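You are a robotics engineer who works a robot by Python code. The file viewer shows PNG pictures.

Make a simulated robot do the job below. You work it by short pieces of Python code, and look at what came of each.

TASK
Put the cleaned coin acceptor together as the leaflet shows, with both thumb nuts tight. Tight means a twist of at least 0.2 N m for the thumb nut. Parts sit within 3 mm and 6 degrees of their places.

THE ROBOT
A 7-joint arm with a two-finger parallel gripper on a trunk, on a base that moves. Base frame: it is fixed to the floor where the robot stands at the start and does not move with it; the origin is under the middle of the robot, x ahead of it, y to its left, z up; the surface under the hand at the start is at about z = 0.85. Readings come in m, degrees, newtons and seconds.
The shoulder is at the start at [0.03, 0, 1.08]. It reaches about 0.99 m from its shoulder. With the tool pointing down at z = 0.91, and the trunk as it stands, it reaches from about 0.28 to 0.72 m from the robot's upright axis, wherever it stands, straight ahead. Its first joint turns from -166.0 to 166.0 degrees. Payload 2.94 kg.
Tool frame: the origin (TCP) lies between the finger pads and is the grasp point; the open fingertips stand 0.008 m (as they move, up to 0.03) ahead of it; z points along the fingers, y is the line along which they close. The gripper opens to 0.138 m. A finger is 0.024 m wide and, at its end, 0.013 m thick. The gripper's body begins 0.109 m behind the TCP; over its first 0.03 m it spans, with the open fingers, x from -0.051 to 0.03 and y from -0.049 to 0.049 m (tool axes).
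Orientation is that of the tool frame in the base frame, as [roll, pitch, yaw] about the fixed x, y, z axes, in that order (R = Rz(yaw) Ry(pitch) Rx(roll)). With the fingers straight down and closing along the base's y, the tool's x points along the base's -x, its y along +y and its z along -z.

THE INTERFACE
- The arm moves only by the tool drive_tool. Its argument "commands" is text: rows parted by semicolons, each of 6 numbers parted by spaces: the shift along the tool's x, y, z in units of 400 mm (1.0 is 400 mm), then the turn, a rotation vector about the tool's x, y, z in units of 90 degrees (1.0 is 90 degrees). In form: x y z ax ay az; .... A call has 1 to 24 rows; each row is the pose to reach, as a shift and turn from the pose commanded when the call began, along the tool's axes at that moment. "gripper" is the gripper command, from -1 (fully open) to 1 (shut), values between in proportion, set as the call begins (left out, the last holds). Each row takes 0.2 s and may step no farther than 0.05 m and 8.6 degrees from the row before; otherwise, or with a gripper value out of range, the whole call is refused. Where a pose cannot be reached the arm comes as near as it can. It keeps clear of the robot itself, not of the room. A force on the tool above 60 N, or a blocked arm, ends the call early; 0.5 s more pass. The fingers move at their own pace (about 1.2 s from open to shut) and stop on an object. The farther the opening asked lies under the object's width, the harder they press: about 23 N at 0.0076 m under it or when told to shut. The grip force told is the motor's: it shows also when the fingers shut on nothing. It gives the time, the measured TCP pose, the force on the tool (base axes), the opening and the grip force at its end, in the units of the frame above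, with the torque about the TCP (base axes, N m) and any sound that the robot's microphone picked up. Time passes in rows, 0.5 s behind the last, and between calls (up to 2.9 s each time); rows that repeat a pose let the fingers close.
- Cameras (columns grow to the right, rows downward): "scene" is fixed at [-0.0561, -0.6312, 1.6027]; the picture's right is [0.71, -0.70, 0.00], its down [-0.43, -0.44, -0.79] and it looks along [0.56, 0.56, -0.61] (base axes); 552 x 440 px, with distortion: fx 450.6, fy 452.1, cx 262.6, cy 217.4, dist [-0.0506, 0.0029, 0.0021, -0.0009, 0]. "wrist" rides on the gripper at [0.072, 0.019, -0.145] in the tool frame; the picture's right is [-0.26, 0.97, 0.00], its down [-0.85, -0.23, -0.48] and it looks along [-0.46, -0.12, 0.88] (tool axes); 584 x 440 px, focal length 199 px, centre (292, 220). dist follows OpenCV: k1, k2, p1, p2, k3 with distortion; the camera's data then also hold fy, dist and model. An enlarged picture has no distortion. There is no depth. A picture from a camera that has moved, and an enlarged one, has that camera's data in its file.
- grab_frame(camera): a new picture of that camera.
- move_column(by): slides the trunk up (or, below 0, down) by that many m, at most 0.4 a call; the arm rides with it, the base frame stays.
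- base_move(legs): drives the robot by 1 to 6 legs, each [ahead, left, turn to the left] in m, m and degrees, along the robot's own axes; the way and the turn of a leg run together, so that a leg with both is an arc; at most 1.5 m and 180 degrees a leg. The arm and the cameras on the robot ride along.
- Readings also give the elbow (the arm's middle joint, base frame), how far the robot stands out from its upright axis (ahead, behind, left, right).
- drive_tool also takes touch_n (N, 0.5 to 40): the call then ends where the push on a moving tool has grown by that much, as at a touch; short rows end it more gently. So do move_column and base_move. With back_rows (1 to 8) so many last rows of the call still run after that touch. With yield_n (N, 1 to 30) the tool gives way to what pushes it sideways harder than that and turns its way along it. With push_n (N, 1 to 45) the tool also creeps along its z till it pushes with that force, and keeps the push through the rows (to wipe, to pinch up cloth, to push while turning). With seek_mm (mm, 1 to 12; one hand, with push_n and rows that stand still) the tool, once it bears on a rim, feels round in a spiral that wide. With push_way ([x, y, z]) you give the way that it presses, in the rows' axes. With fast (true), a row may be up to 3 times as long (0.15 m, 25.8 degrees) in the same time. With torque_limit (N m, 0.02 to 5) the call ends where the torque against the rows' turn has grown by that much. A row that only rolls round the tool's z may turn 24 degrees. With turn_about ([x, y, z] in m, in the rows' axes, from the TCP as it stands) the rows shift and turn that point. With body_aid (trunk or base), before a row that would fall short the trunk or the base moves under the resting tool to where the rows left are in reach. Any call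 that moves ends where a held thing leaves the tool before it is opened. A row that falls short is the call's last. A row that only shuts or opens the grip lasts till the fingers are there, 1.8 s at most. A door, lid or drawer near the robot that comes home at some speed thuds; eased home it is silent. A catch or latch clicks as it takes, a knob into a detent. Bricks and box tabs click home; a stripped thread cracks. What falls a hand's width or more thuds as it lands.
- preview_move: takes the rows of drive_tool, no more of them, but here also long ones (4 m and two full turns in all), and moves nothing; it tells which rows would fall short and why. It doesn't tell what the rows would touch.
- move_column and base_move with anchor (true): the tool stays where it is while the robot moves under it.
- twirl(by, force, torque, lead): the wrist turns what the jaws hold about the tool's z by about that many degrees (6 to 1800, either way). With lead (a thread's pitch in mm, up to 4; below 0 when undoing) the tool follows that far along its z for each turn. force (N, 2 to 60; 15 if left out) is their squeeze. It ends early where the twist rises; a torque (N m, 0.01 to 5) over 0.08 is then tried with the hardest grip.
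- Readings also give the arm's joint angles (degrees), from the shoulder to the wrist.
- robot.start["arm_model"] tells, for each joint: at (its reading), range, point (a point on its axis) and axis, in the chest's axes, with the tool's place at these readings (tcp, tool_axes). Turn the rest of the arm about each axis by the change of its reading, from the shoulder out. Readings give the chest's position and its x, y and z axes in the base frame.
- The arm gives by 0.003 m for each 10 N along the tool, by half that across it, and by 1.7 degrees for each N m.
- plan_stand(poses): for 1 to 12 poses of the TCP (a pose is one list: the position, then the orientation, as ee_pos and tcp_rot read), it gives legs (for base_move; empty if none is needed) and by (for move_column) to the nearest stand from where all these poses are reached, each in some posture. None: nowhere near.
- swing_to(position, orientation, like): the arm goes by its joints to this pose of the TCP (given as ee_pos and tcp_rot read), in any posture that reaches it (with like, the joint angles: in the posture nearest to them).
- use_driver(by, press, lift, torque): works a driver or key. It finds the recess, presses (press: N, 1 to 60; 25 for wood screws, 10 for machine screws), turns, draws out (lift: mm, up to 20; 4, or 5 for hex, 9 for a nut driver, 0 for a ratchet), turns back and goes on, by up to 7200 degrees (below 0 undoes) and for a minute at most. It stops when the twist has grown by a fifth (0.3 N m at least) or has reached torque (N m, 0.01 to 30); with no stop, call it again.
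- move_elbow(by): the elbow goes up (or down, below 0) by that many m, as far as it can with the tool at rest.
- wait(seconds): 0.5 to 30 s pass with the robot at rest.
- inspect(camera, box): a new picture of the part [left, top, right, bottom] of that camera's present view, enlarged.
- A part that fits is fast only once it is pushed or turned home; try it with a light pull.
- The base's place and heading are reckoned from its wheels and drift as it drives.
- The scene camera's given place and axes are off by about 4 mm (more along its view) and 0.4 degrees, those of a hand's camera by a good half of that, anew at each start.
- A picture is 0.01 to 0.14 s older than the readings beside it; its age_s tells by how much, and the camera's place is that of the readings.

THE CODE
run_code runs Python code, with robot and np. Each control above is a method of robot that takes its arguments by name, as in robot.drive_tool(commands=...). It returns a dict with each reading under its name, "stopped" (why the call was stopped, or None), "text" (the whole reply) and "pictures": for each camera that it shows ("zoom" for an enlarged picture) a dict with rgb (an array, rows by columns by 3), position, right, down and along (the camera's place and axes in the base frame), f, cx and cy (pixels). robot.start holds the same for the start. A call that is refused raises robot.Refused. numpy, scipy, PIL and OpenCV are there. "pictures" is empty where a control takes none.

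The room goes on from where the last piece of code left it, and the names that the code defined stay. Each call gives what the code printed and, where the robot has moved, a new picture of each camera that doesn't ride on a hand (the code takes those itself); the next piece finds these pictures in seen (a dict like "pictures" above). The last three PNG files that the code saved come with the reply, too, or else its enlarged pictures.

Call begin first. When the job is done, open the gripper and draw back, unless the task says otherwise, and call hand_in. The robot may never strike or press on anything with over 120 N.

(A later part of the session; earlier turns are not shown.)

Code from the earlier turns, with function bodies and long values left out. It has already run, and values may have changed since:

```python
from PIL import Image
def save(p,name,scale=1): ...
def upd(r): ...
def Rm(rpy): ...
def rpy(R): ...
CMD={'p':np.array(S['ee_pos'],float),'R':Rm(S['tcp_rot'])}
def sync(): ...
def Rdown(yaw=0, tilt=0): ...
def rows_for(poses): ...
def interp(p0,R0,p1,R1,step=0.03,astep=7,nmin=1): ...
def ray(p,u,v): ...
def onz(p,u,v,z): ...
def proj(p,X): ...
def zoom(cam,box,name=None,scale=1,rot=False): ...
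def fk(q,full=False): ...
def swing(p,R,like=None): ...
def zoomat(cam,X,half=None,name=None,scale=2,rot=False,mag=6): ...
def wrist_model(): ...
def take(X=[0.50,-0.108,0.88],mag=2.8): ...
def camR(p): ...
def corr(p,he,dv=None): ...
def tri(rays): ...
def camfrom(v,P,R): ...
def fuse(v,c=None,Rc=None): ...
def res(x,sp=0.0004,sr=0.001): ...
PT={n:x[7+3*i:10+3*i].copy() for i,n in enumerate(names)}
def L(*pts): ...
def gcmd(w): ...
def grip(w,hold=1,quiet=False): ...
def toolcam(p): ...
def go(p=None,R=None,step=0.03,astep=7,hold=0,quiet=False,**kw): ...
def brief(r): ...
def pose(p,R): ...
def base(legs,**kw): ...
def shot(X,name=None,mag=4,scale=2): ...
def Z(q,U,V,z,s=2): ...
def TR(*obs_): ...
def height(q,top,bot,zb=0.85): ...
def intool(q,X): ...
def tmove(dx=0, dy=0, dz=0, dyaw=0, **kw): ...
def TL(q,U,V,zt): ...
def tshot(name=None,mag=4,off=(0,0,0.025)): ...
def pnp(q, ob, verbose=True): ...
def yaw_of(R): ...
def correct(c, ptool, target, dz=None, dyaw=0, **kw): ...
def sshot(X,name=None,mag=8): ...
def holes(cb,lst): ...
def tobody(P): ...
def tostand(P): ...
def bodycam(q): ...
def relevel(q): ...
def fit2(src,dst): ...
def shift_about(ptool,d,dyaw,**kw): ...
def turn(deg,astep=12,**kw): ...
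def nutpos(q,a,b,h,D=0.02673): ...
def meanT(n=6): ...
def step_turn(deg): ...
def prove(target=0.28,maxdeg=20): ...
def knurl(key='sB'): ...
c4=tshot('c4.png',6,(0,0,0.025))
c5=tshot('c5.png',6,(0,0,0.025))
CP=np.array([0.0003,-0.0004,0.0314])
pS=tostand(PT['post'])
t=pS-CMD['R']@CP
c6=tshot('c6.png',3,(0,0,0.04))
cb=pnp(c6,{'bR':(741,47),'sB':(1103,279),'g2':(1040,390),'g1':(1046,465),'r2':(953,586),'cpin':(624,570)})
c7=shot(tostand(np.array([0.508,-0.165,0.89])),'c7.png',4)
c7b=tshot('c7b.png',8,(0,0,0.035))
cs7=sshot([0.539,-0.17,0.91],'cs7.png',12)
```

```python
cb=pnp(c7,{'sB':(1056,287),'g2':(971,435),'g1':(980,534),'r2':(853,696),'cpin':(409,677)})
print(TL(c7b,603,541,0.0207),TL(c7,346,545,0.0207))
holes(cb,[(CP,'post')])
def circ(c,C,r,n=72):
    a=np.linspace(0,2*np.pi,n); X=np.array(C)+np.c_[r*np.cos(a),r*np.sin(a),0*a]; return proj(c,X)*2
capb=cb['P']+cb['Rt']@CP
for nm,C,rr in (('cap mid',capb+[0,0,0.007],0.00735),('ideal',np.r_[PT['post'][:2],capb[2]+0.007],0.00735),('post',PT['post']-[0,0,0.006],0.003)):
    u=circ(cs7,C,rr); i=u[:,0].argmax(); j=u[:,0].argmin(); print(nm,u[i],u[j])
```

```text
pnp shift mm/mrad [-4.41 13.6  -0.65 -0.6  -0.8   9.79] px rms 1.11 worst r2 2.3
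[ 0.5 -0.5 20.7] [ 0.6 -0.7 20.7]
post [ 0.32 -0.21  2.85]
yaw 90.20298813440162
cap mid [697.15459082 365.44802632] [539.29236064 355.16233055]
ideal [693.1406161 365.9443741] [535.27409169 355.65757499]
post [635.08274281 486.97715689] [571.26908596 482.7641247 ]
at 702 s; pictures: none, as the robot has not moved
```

```python
go(CMD['p']+[-0.0004,0.0004,-0.001],step=0.002,hold=2)
cs8=sshot([0.539,-0.17,0.91],'cs8.png',12)
r=go(CMD['p']+[0,0,-0.011],step=0.0006,touch_n=4)
print(r['text'][:600])
r=robot.wait(seconds=0.6); print(r['ee_pos'],r['wrist_force'],r['torque'])
c9=tshot('c9.png',8,(0,0,0.035))
cs9=sshot([0.539,-0.17,0.91],'cs9.png',12)
```

```text
t 702.6 pos [0.5425, -0.1855, 0.9425] rot [179.9, 0.0, -90.3] F [-0.6, -0.3, 0.4] T [0.01, -0.01, 0.02] w 0.0145 gf 19.6 cmd [ 543.4 -186.   943. ] {}
t 706.6 pos [0.5428, -0.1842, 0.9317] rot [179.9, 0.0, -90.3] F [-0.2, 0.1, 2.4] T [-0.01, 0.04, -0.03] w 0.0145 gf 20.1 cmd [ 543.4 -186.   932. ] {}
time: 706.6
ee_pos: [0.5428, -0.1842, 0.9317]
tcp_rot: [179.9, 0.0, -90.3]
wrist_force: [-0.2, 0.1, 2.4]
torque: [-0.01, 0.04, -0.03]
gripper_width: 0.0145
grip_force: 20.1
joint angles: [22.9, 33.7, 6.3, 88.6, -4.1, 58.0, -104.9]
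elbow: [0.2407, -0.0991, 1.3616]
joints allow a turn about the tool's z of: [320.0, -100.0]
trunk travel left (down, up): [-0.301, 0.153]
robot x, y, heading: [-0.0032, -0.0139, 0.0]
stands out: [0.591, 0.283, 0.283, 0.283]
chest position: [-0.0016, -0.0154, 1.0814]
chest axes: [[1.0, 0.0047, 0.0002], [-0.0047, 1.0, -0.0001], [-0.0002, 0.0001, 1.0]]
[0.5428, -0.1842, 0.9317] [0.6, 0.6, 2.0] [-0.02, 0.02, -0.01]
at 707 s; pictures: scene, cs8.png, c9.png, cs9.png
```

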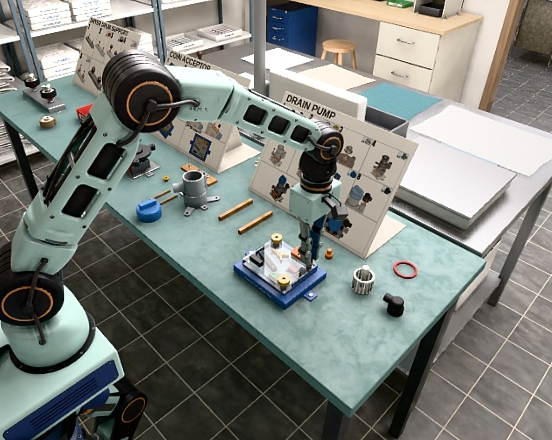

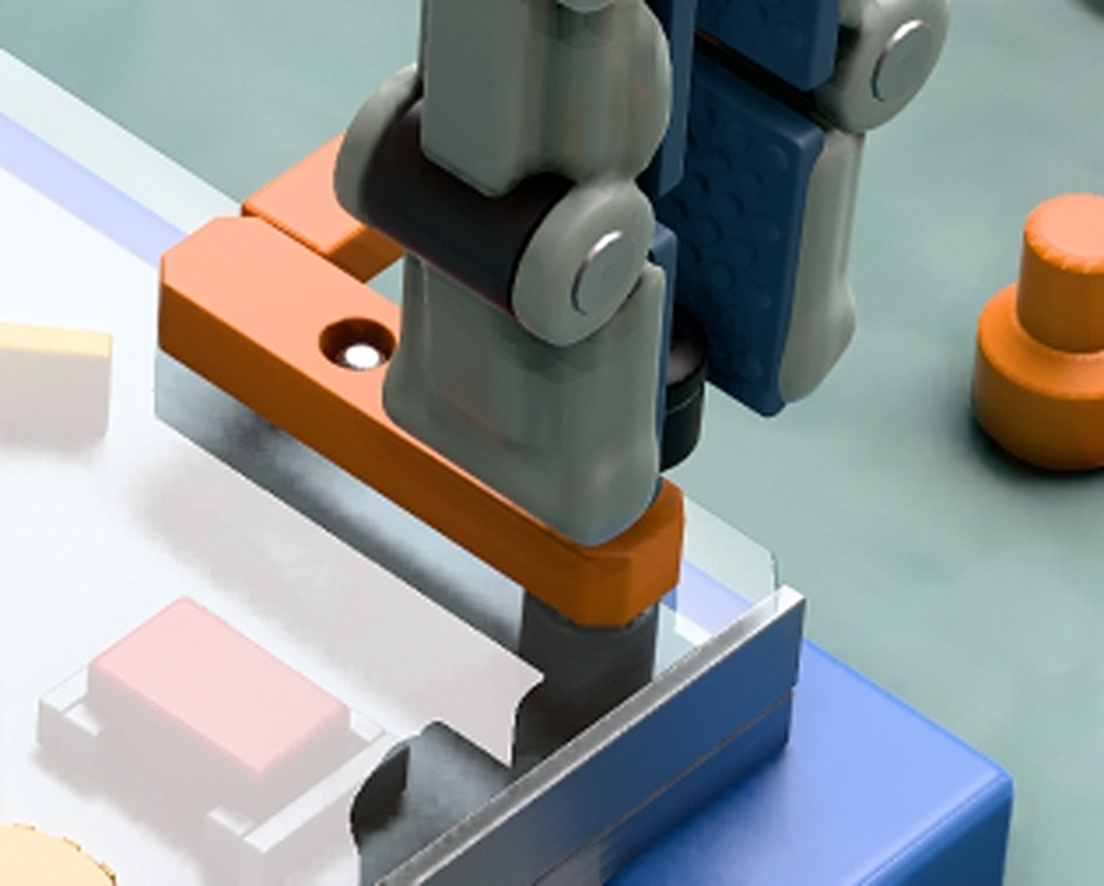

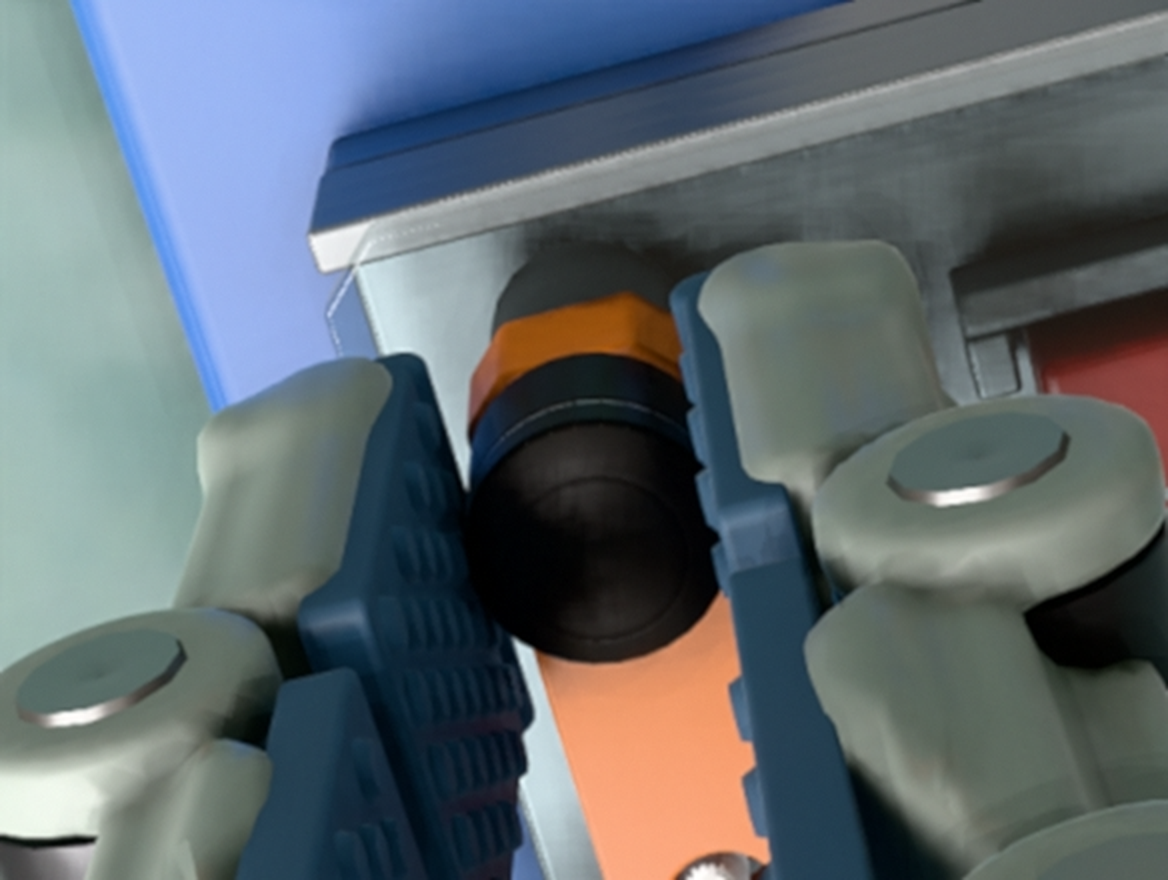

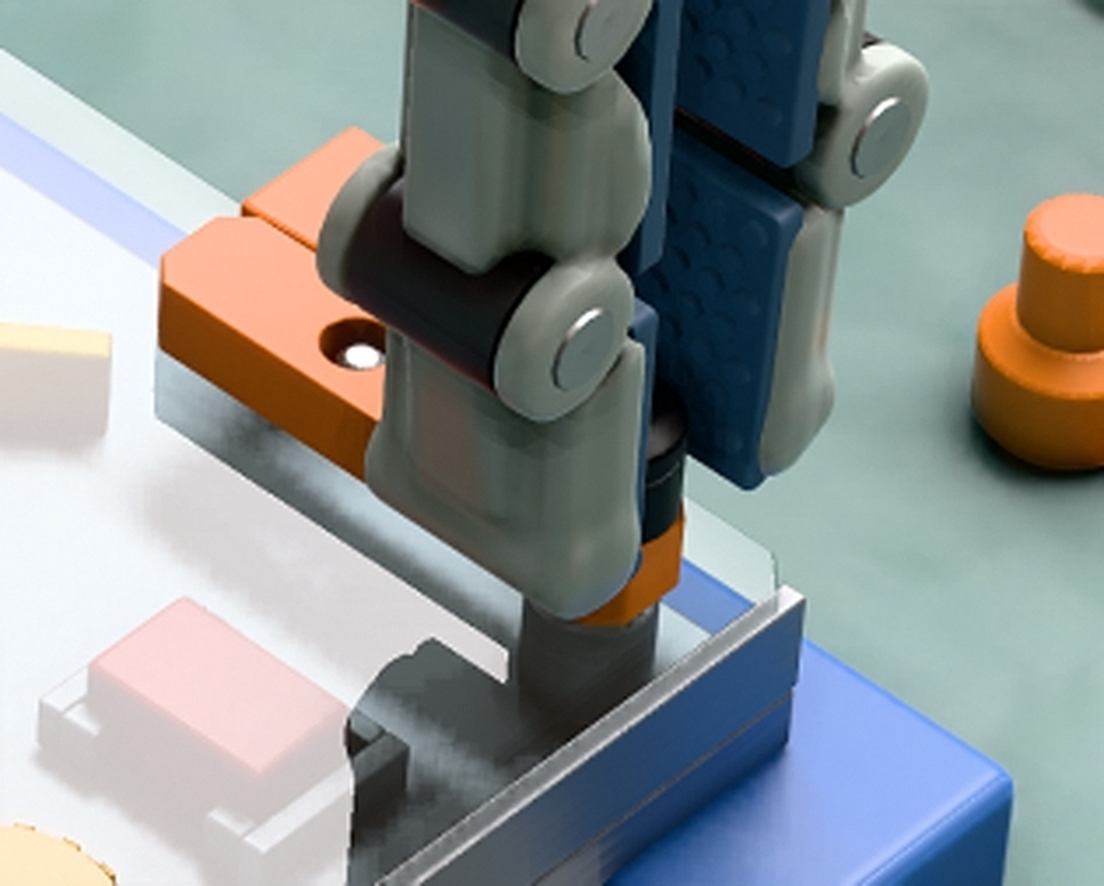

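```python
def extra(r):
    return [l for l in r['text'].split('\n') if not any(l.startswith(k) for k in ('time','ee_pos','tcp_rot','wrist_force','torque','gripper_w','grip_f','joint','elbow','trunk','robot x','stands','chest'))]
for i in range(5):
    r=go(CMD['p']+[0,0,-0.001],step=0.0005,hold=2); print(extra(r))
    if r['wrist_force'][2]>14: break
c10=tshot('c10.png',8,(0,0,0.035))
cs10=sshot([0.539,-0.17,0.91],'cs10.png',12)
```

```text
t 708.3 pos [0.5428, -0.1842, 0.9317] rot [179.9, 0.0, -90.3] F [-0.4, -0.1, 4.2] T [0.0, 0.05, 0.02] w 0.0145 gf 19.5 cmd [ 543.4 -186.   931. ] {}
['mean force: [-0.16, 0.12, 4.87]']
t 709.4 pos [0.5429, -0.1842, 0.9317] rot [179.8, 0.0, -90.3] F [-1.1, 1.6, 7.3] T [0.04, 0.12, -0.01] w 0.0145 gf 20.0 cmd [ 543.4 -186.   930. ] {}
['mean force: [-1.59, 1.54, 6.84]']
t 710.5 pos [0.5429, -0.1842, 0.9317] rot [179.9, 0.0, -90.3] F [-2.9, 2.3, 8.2] T [0.01, 0.01, -0.04] w 0.0145 gf 19.8 cmd [ 543.4 -186.   929. ] {'heard': 'snap'}
['mean force: [-1.04, 1.66, 9.32]', 'heard: snap']
t 711.6 pos [0.543, -0.1841, 0.9317] rot [179.9, 0.0, -90.3] F [-1.5, 0.7, 8.1] T [0.04, 0.01, 0.05] w 0.0145 gf 19.7 cmd [ 543.4 -186.   928. ] {}
['mean force: [-2.04, 1.25, 8.8]']
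t 712.7 pos [0.5429, -0.1842, 0.9317] rot [-180.0, 0.0, -90.3] F [-1.7, 2.5, 11.9] T [0.02, 0.04, 0.02] w 0.0145 gf 20.2 cmd [ 543.4 -186.   927. ] {}
['mean force: [-1.43, 2.74, 12.21]']
at 713 s; pictures: scene, c10.png, cs10.png
```

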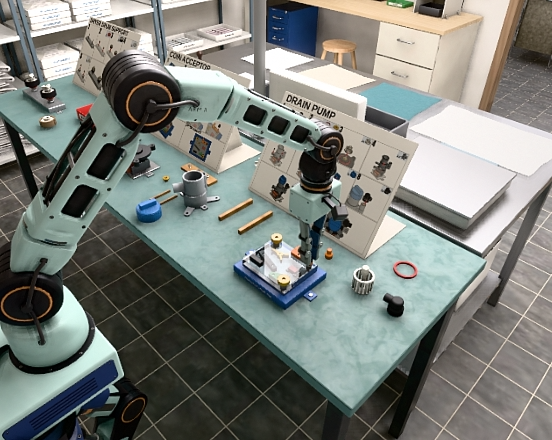

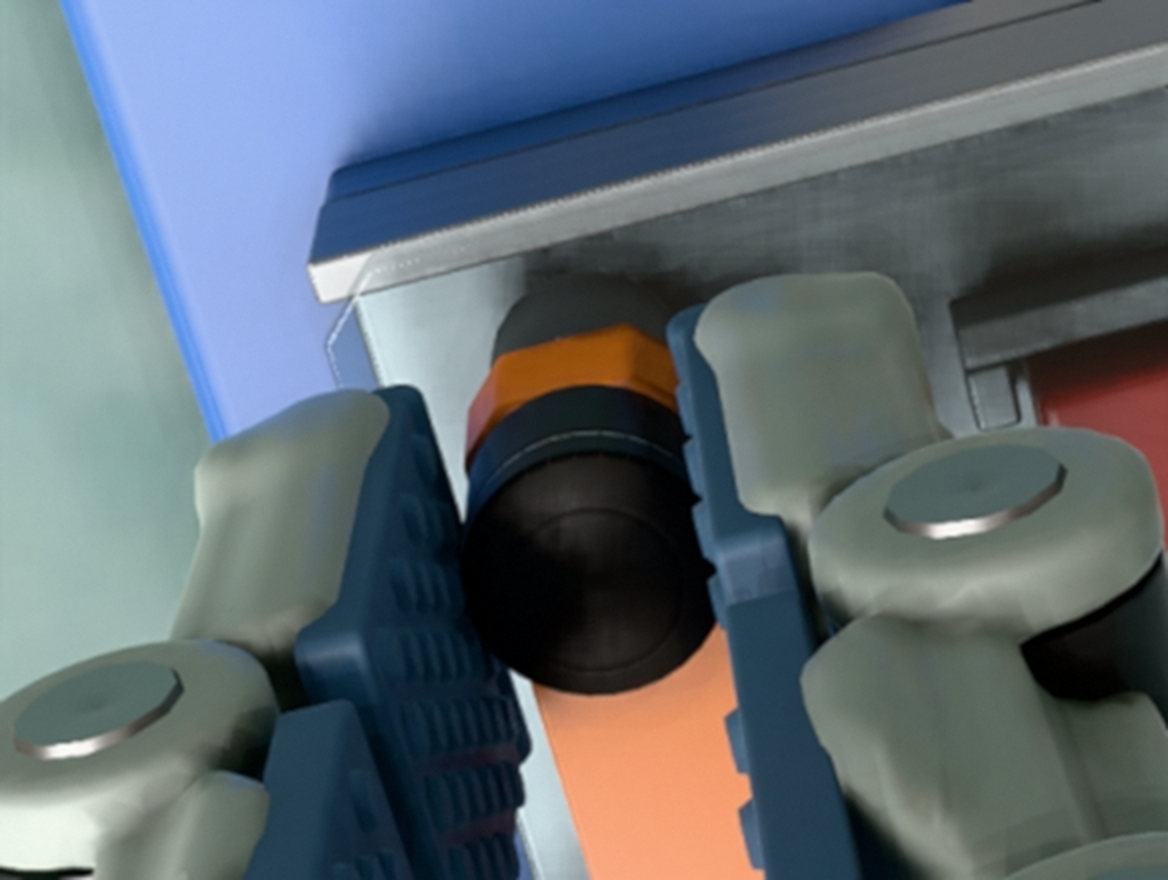

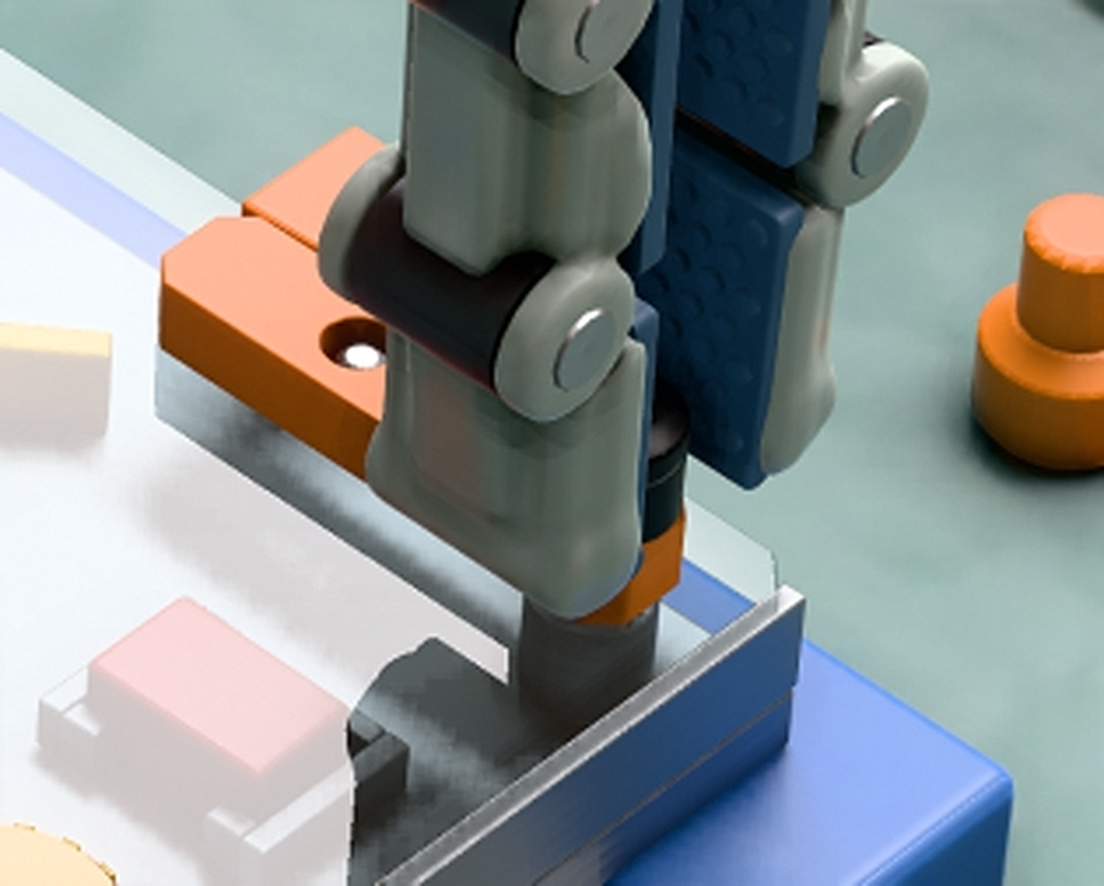

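```python
r=go([CMD['p'][0],CMD['p'][1],0.9312],step=0.001,hold=2); print(extra(r))
for i in range(5):
    r=go(CMD['p']+[0,0,0.0007],step=0.0007,hold=3); print(extra(r))
    mf=[l for l in extra(r) if l.startswith('mean')]
    fz=eval(mf[0].split(':')[1])[2] if mf else r['wrist_force'][2]
    if fz<-2.5: break
cs11=sshot([0.539,-0.17,0.91],'cs11.png',12)
```

```text
t 714.2 pos [0.5429, -0.1843, 0.9317] rot [179.9, 0.2, -90.2] F [-0.6, 2.5, 4.0] T [0.04, 0.0, 0.02] w 0.0145 gf 19.4 cmd [ 543.4 -186.   931.2] {}
['mean force: [0.0, 1.73, 4.29]']
t 715.3 pos [0.5429, -0.1842, 0.934] rot [179.8, 0.2, -90.3] F [-0.8, 1.1, 3.7] T [0.03, 0.02, 0.03] w 0.0145 gf 19.3 cmd [ 543.4 -186.   931.9] {}
['mean force: [-0.53, 1.94, 3.75]']
t 716.4 pos [0.5429, -0.1842, 0.934] rot [179.9, 0.2, -90.2] F [0.2, 3.1, 2.0] T [0.11, 0.01, 0.04] w 0.0145 gf 19.7 cmd [ 543.4 -186.   932.6] {}
['mean force: [0.08, 2.32, 2.61]']
t 717.5 pos [0.5429, -0.1842, 0.934] rot [179.9, 0.2, -90.2] F [0.2, 2.8, 1.3] T [0.06, 0.0, 0.02] w 0.0145 gf 20.0 cmd [ 543.4 -186.   933.3] {}
['mean force: [0.51, 2.76, 0.65]']
t 718.6 pos [0.5428, -0.1842, 0.934] rot [-180.0, 0.2, -90.3] F [2.6, 0.9, 0.2] T [0.08, -0.05, 0.07] w 0.0145 gf 20.3 cmd [ 543.4 -186.   934. ] {}
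['mean force: [1.75, 1.6, 0.26]']
t 719.7 pos [0.5429, -0.1842, 0.934] rot [179.8, 0.2, -90.2] F [1.1, 2.9, -0.4] T [0.07, -0.02, 0.0] w 0.0145 gf 19.8 cmd [ 543.4 -186.   934.7] {}
['mean force: [0.94, 2.62, -1.48]']
at 720 s; pictures: scene, cs11.png
```

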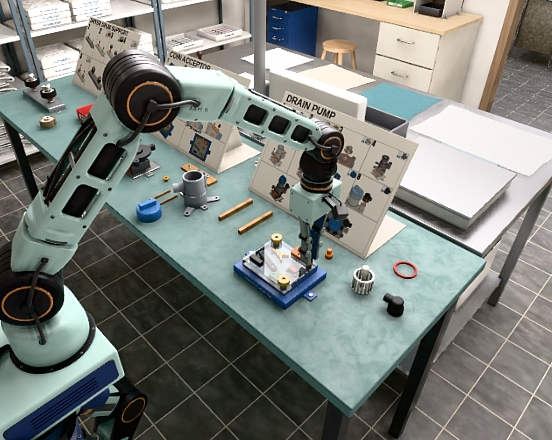

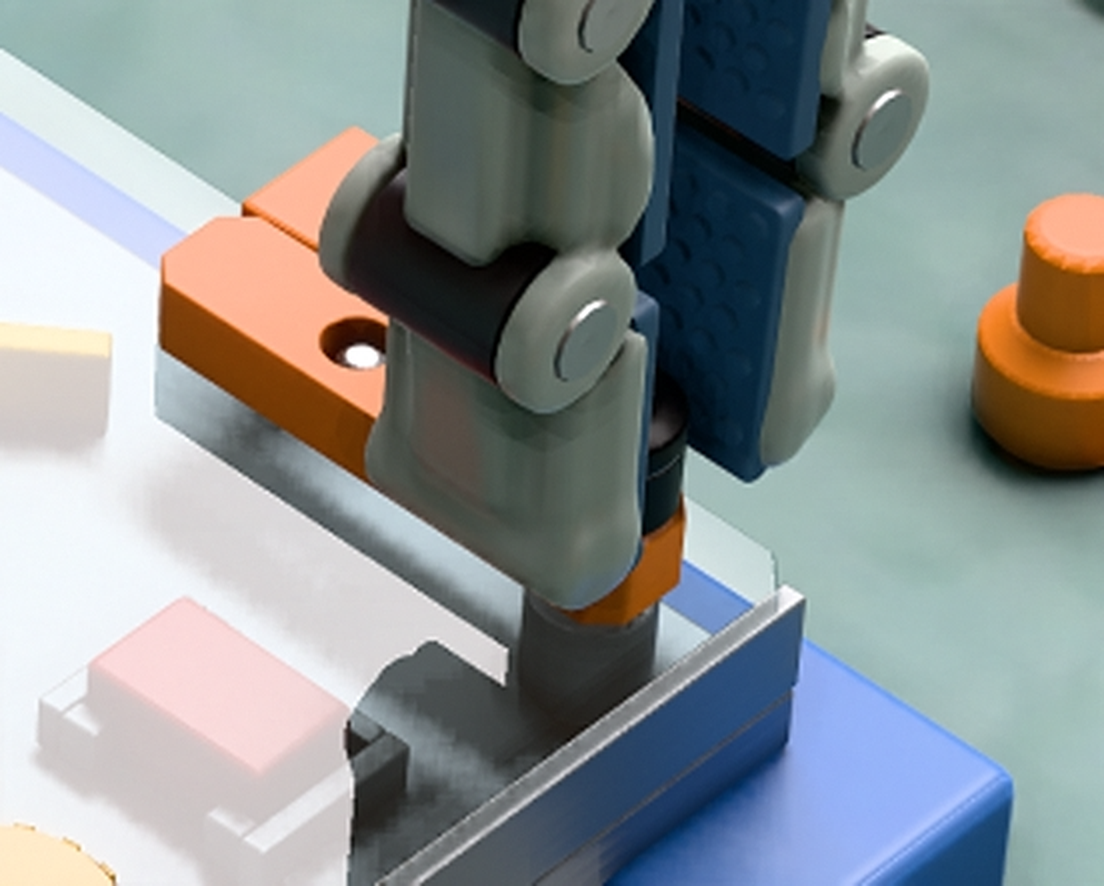

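```python
for i in range(3):
    r=go(CMD['p']+[0,0,0.0006],step=0.0007,hold=3); print(extra(r))
    mf=[l for l in extra(r) if l.startswith('mean')]
    fz=eval(mf[0].split(':')[1])[2] if mf else r['wrist_force'][2]
    if fz<-3: break
cs12=sshot([0.539,-0.17,0.91],'cs12.png',12)
```

```text
t 720.6 pos [0.5429, -0.1842, 0.934] rot [179.8, 0.2, -90.2] F [0.6, 3.3, -2.3] T [0.08, 0.01, 0.02] w 0.0145 gf 19.5 cmd [ 543.4 -186.   935.3] {}
['mean force: [0.82, 2.58, -1.3]']
t 721.5 pos [0.5429, -0.1843, 0.934] rot [179.8, 0.3, -90.2] F [1.1, 2.4, -2.7] T [0.06, -0.03, -0.01] w 0.0145 gf 19.9 cmd [ 543.4 -186.   935.9] {}
['mean force: [1.0, 2.44, -3.09]']
at 722 s; pictures: scene, cs12.png
```

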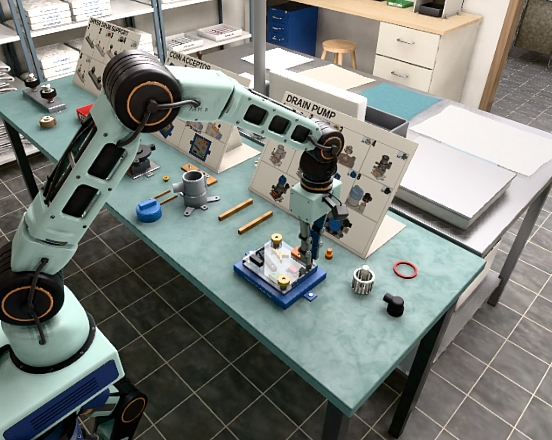

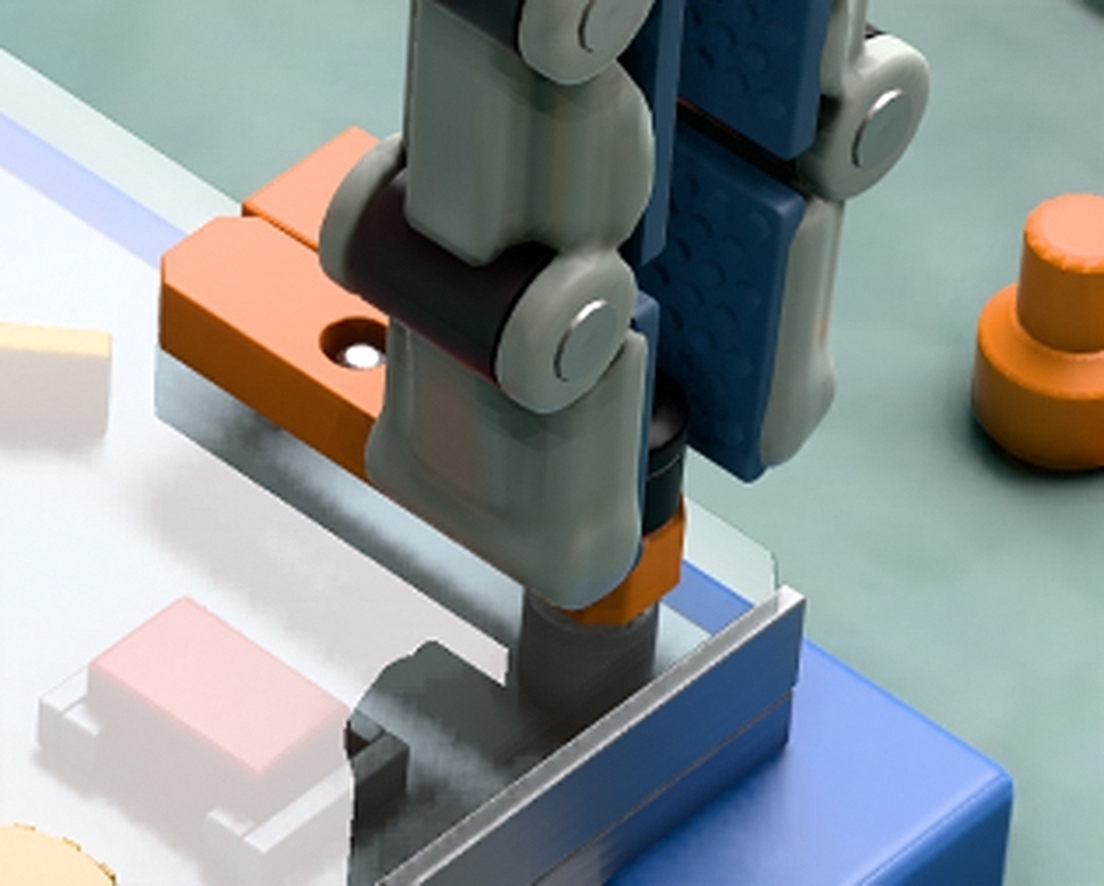

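```python
r=go([0.5432,-0.1850,0.9332],step=0.001,hold=3); print(extra(r))
r=grip(0.026,hold=3); print(extra(r))
r=robot.wait(seconds=0.6); print(r['gripper_width'],r['grip_force'],r['wrist_force'])
r=go(CMD['p']+[0,0,0.02],step=0.003); print(extra(r))
r=go(CMD['p']+[0,0,0.04],step=0.01); print(extra(r))
grip(0.12,hold=5)
go([0.51,-0.135,0.995],step=0.02,hold=3)
f1=shot(tostand(np.array([0.505,-0.125,0.89])),'f1.png',3)
fs1=sshot([0.505,-0.125,0.89],'fs1.png',6)
```

```text
t 722.8 pos [0.5428, -0.1842, 0.934] rot [179.9, 0.1, -90.3] F [0.8, 0.4, -0.3] T [-0.02, -0.01, 0.09] w 0.0145 gf 20.1 cmd [ 543.2 -185.   933.2] {}
['mean force: [0.42, 0.62, 0.29]']
t 723.8 pos [0.5428, -0.1841, 0.9339] rot [179.9, 0.1, -90.3] F [0.1, 0.7, -0.1] T [-0.04, -0.02, -0.01] w 0.0261 gf 0.0 cmd [ 543.2 -185.   933.2] {}
['mean force: [0.08, -0.06, -0.1]']
0.0261 0.0 [-0.4, 0.5, -0.4]
t 726.1 pos [0.5424, -0.1845, 0.9529] rot [179.9, 0.1, -90.3] F [-0.2, 1.2, 0.5] T [0.01, 0.0, 0.0] w 0.0261 gf 0.0 cmd [ 543.2 -185.   953.2] {}
[]
t 727.5 pos [0.5415, -0.1827, 0.9927] rot [-180.0, 0.1, -90.3] F [-0.7, 0.0, -0.6] T [0.03, -0.01, 0.02] w 0.0261 gf 0.0 cmd [ 543.2 -185.   993.2] {}
[]
t 729.5 pos [0.5416, -0.1827, 0.9925] rot [179.9, 0.1, -90.3] F [-0.1, -0.8, 0.2] T [-0.01, -0.02, -0.02] w 0.1203 gf 0.1 cmd [ 543.2 -185.   993.2] {}
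t 731.0 pos [0.5094, -0.1341, 0.9943] rot [179.9, 0.1, -90.3] F [-0.4, 0.2, -1.0] T [0.0, -0.01, 0.01] w 0.1203 gf 0.1 cmd [ 510. -135.  995.] {}
at 731 s; pictures: scene, f1.png, fs1.png
```

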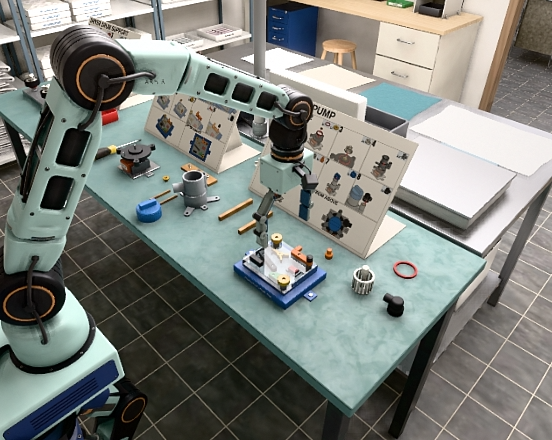

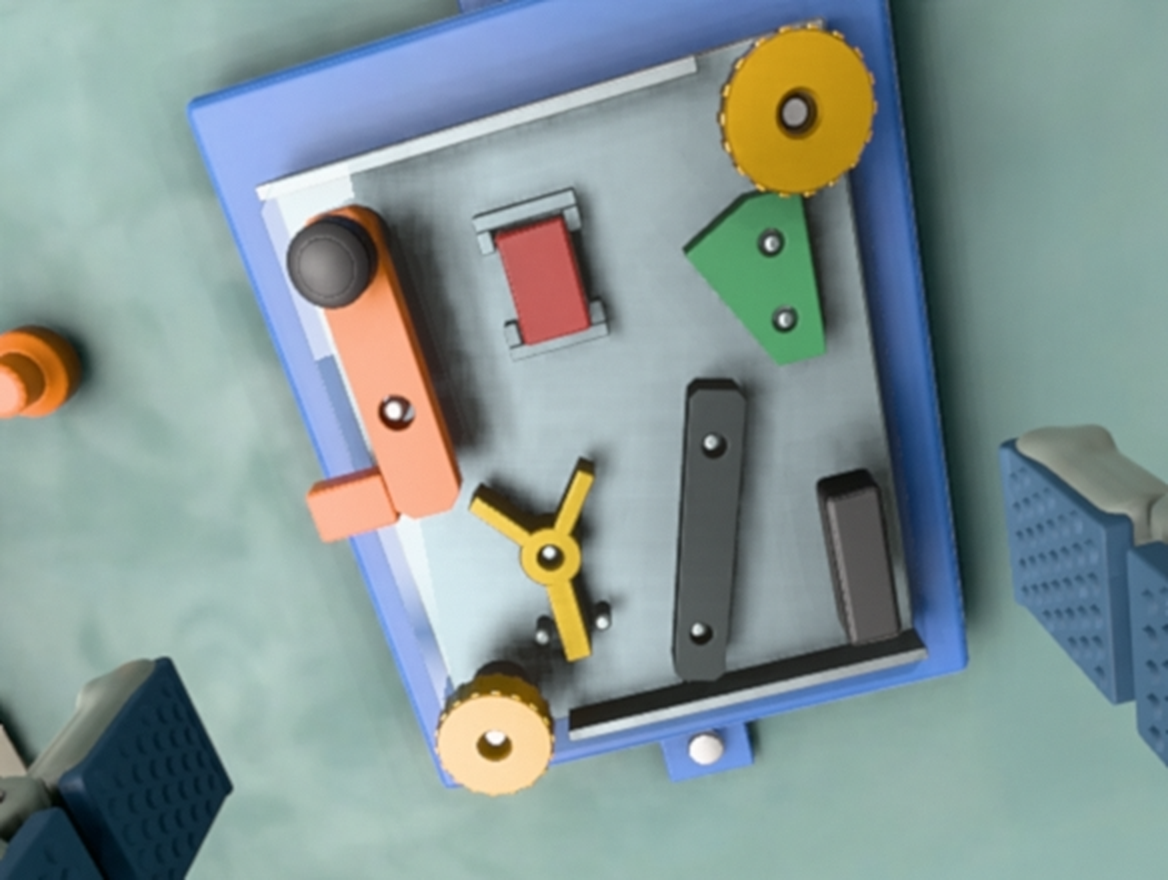

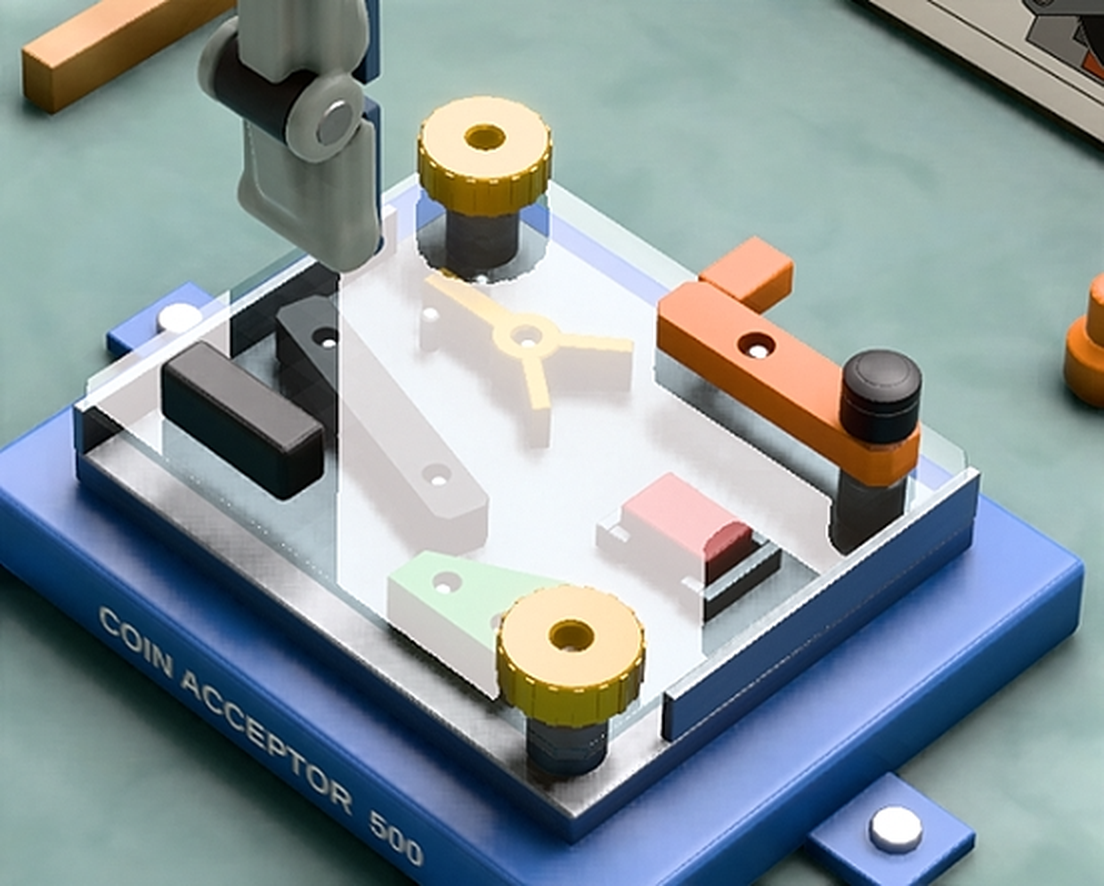

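```python
go([0.50,-0.14,1.04],step=0.02)
go([0.36,-0.36,1.04],step=0.03,hold=2)
p=robot.grab_frame(camera='scene')
save(p['pictures']['scene'],'fin.png',2)
```

```text
t 732.1 pos [0.4984, -0.1392, 1.0394] rot [-180.0, 0.1, -90.3] F [-0.2, 0.3, 0.1] T [0.03, 0.01, 0.0] w 0.1203 gf 0.1 cmd [ 500. -140. 1040.] {}
t 734.3 pos [0.3597, -0.3589, 1.0409] rot [-180.0, 0.2, -90.3] F [0.4, 0.2, 0.5] T [-0.01, 0.0, -0.02] w 0.1203 gf 0.1 cmd [ 360. -360. 1040.] {}
at 734 s; pictures: scene, fin.png
```

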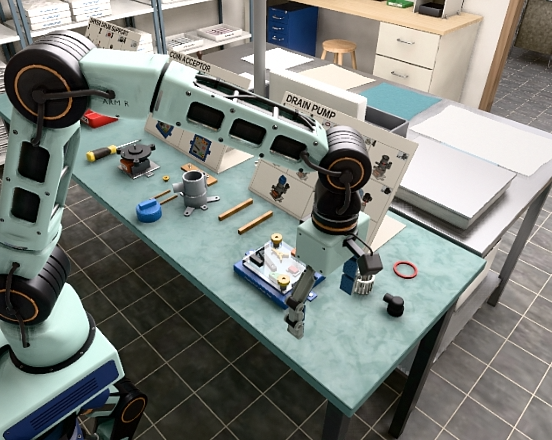

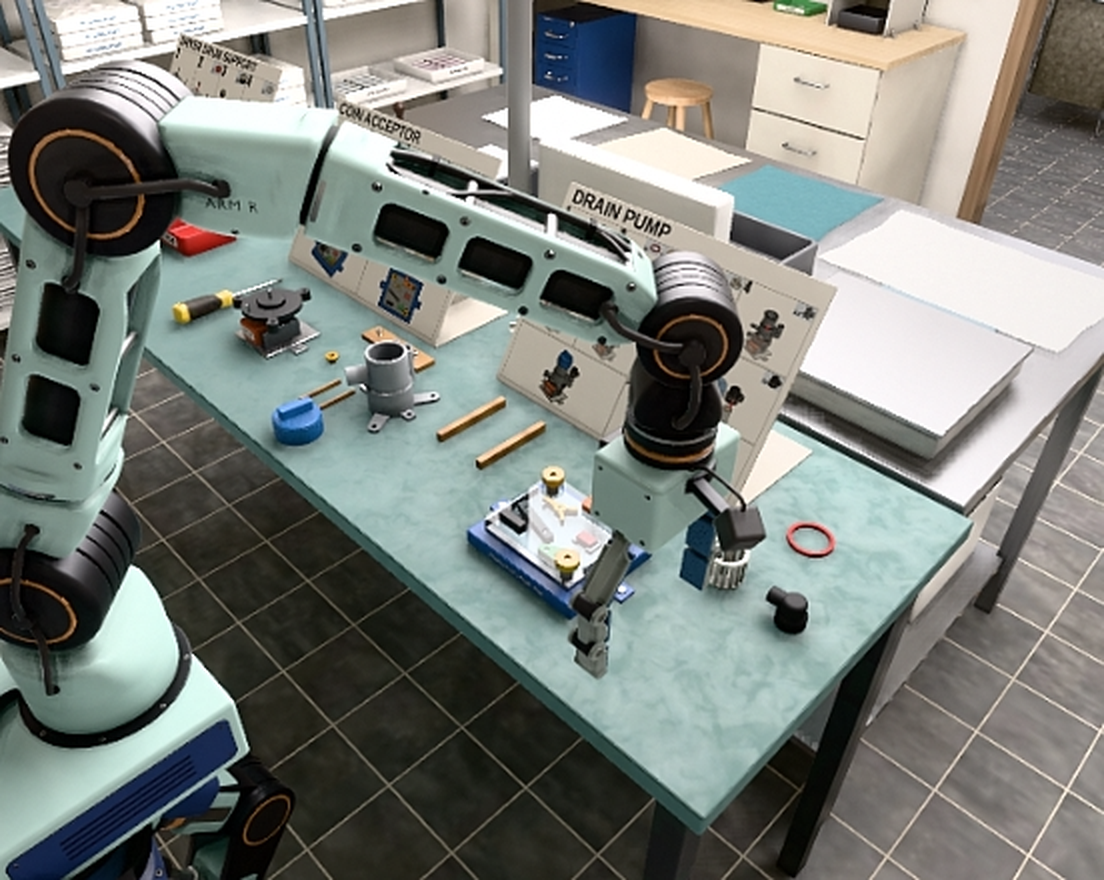

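```python
go([0.40,-0.02,1.06],step=0.03,hold=2)
zoom('scene',[138,45,268,175],'leaf.png',2)
p=robot.grab_frame(camera='scene')['pictures']['scene']
a=robot.start['pictures']['scene']['rgb']; b=p['rgb']
Image.fromarray(np.vstack([a[60:420],b[60:420]])).resize((1104,1440),Image.LANCZOS).save('cmp.png')
```

```text
t 737.2 pos [0.3972, -0.0187, 1.0604] rot [179.8, 0.0, -90.4] F [-0.6, -0.1, 0.5] T [0.03, -0.04, -0.01] w 0.1203 gf 0.0 cmd [ 400.  -20. 1060.] {}
at 737 s; pictures: scene, leaf.png, cmp.png
```

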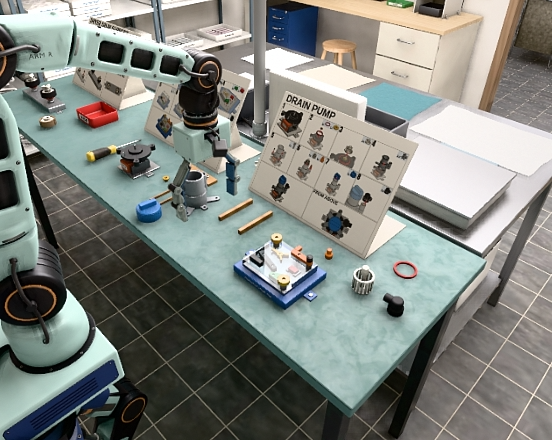

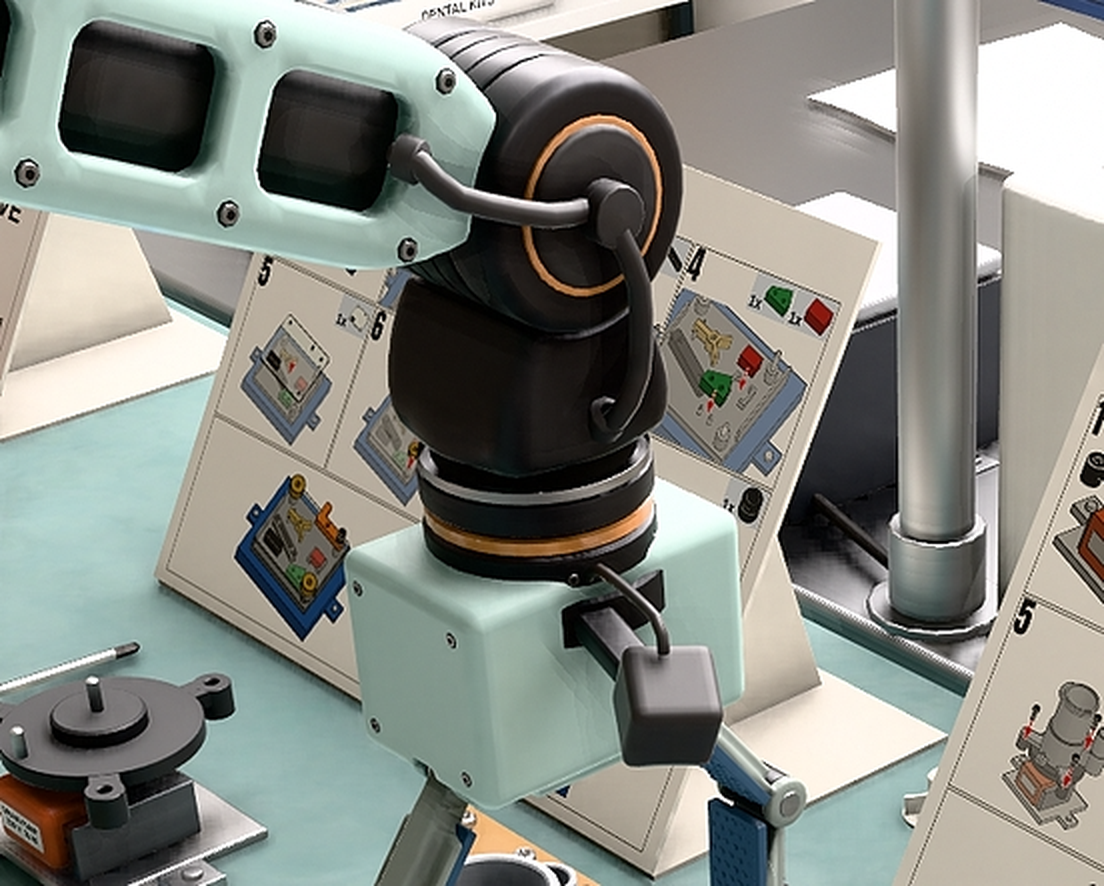

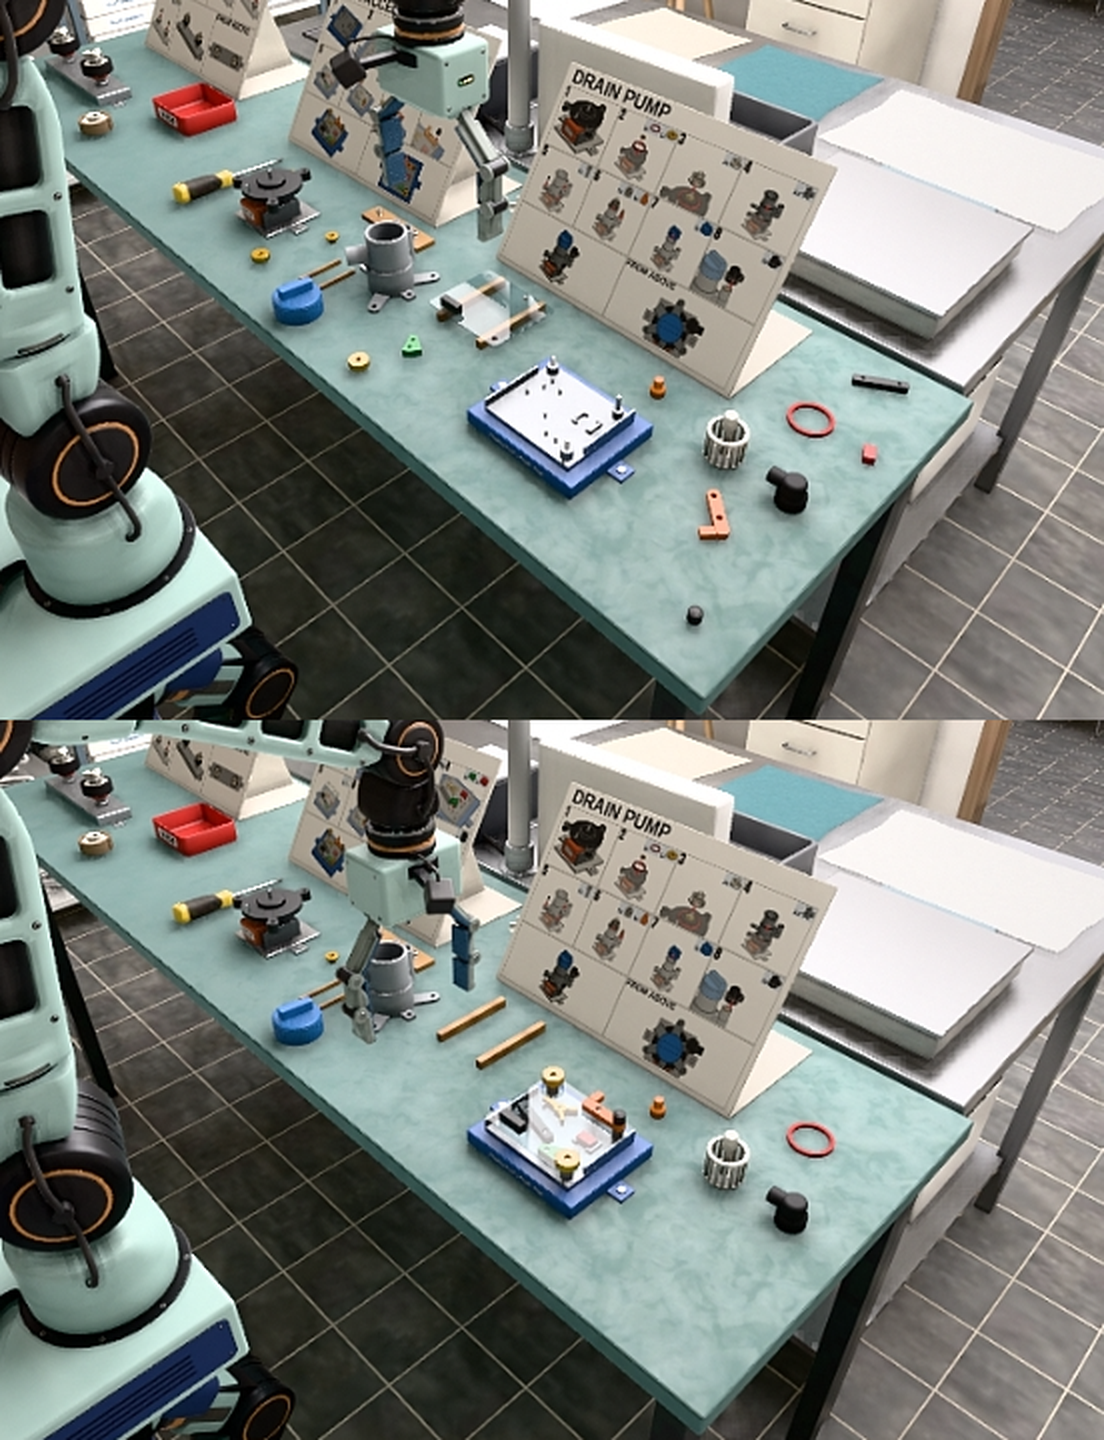

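```python
go([0.40,-0.22,1.08],step=0.03,hold=2)
zoom('scene',[140,95,240,175],'leaf2.png',2)
fs2=sshot([0.505,-0.125,0.89],'fs2.png',6)
```

```text
t 739.2 pos [0.3983, -0.2208, 1.0796] rot [179.9, 0.2, -90.2] F [-0.9, 0.1, 1.1] T [-0.01, -0.01, -0.02] w 0.1203 gf 0.1 cmd [ 400. -220. 1080.] {}
at 739 s; pictures: scene, leaf2.png, fs2.png
```

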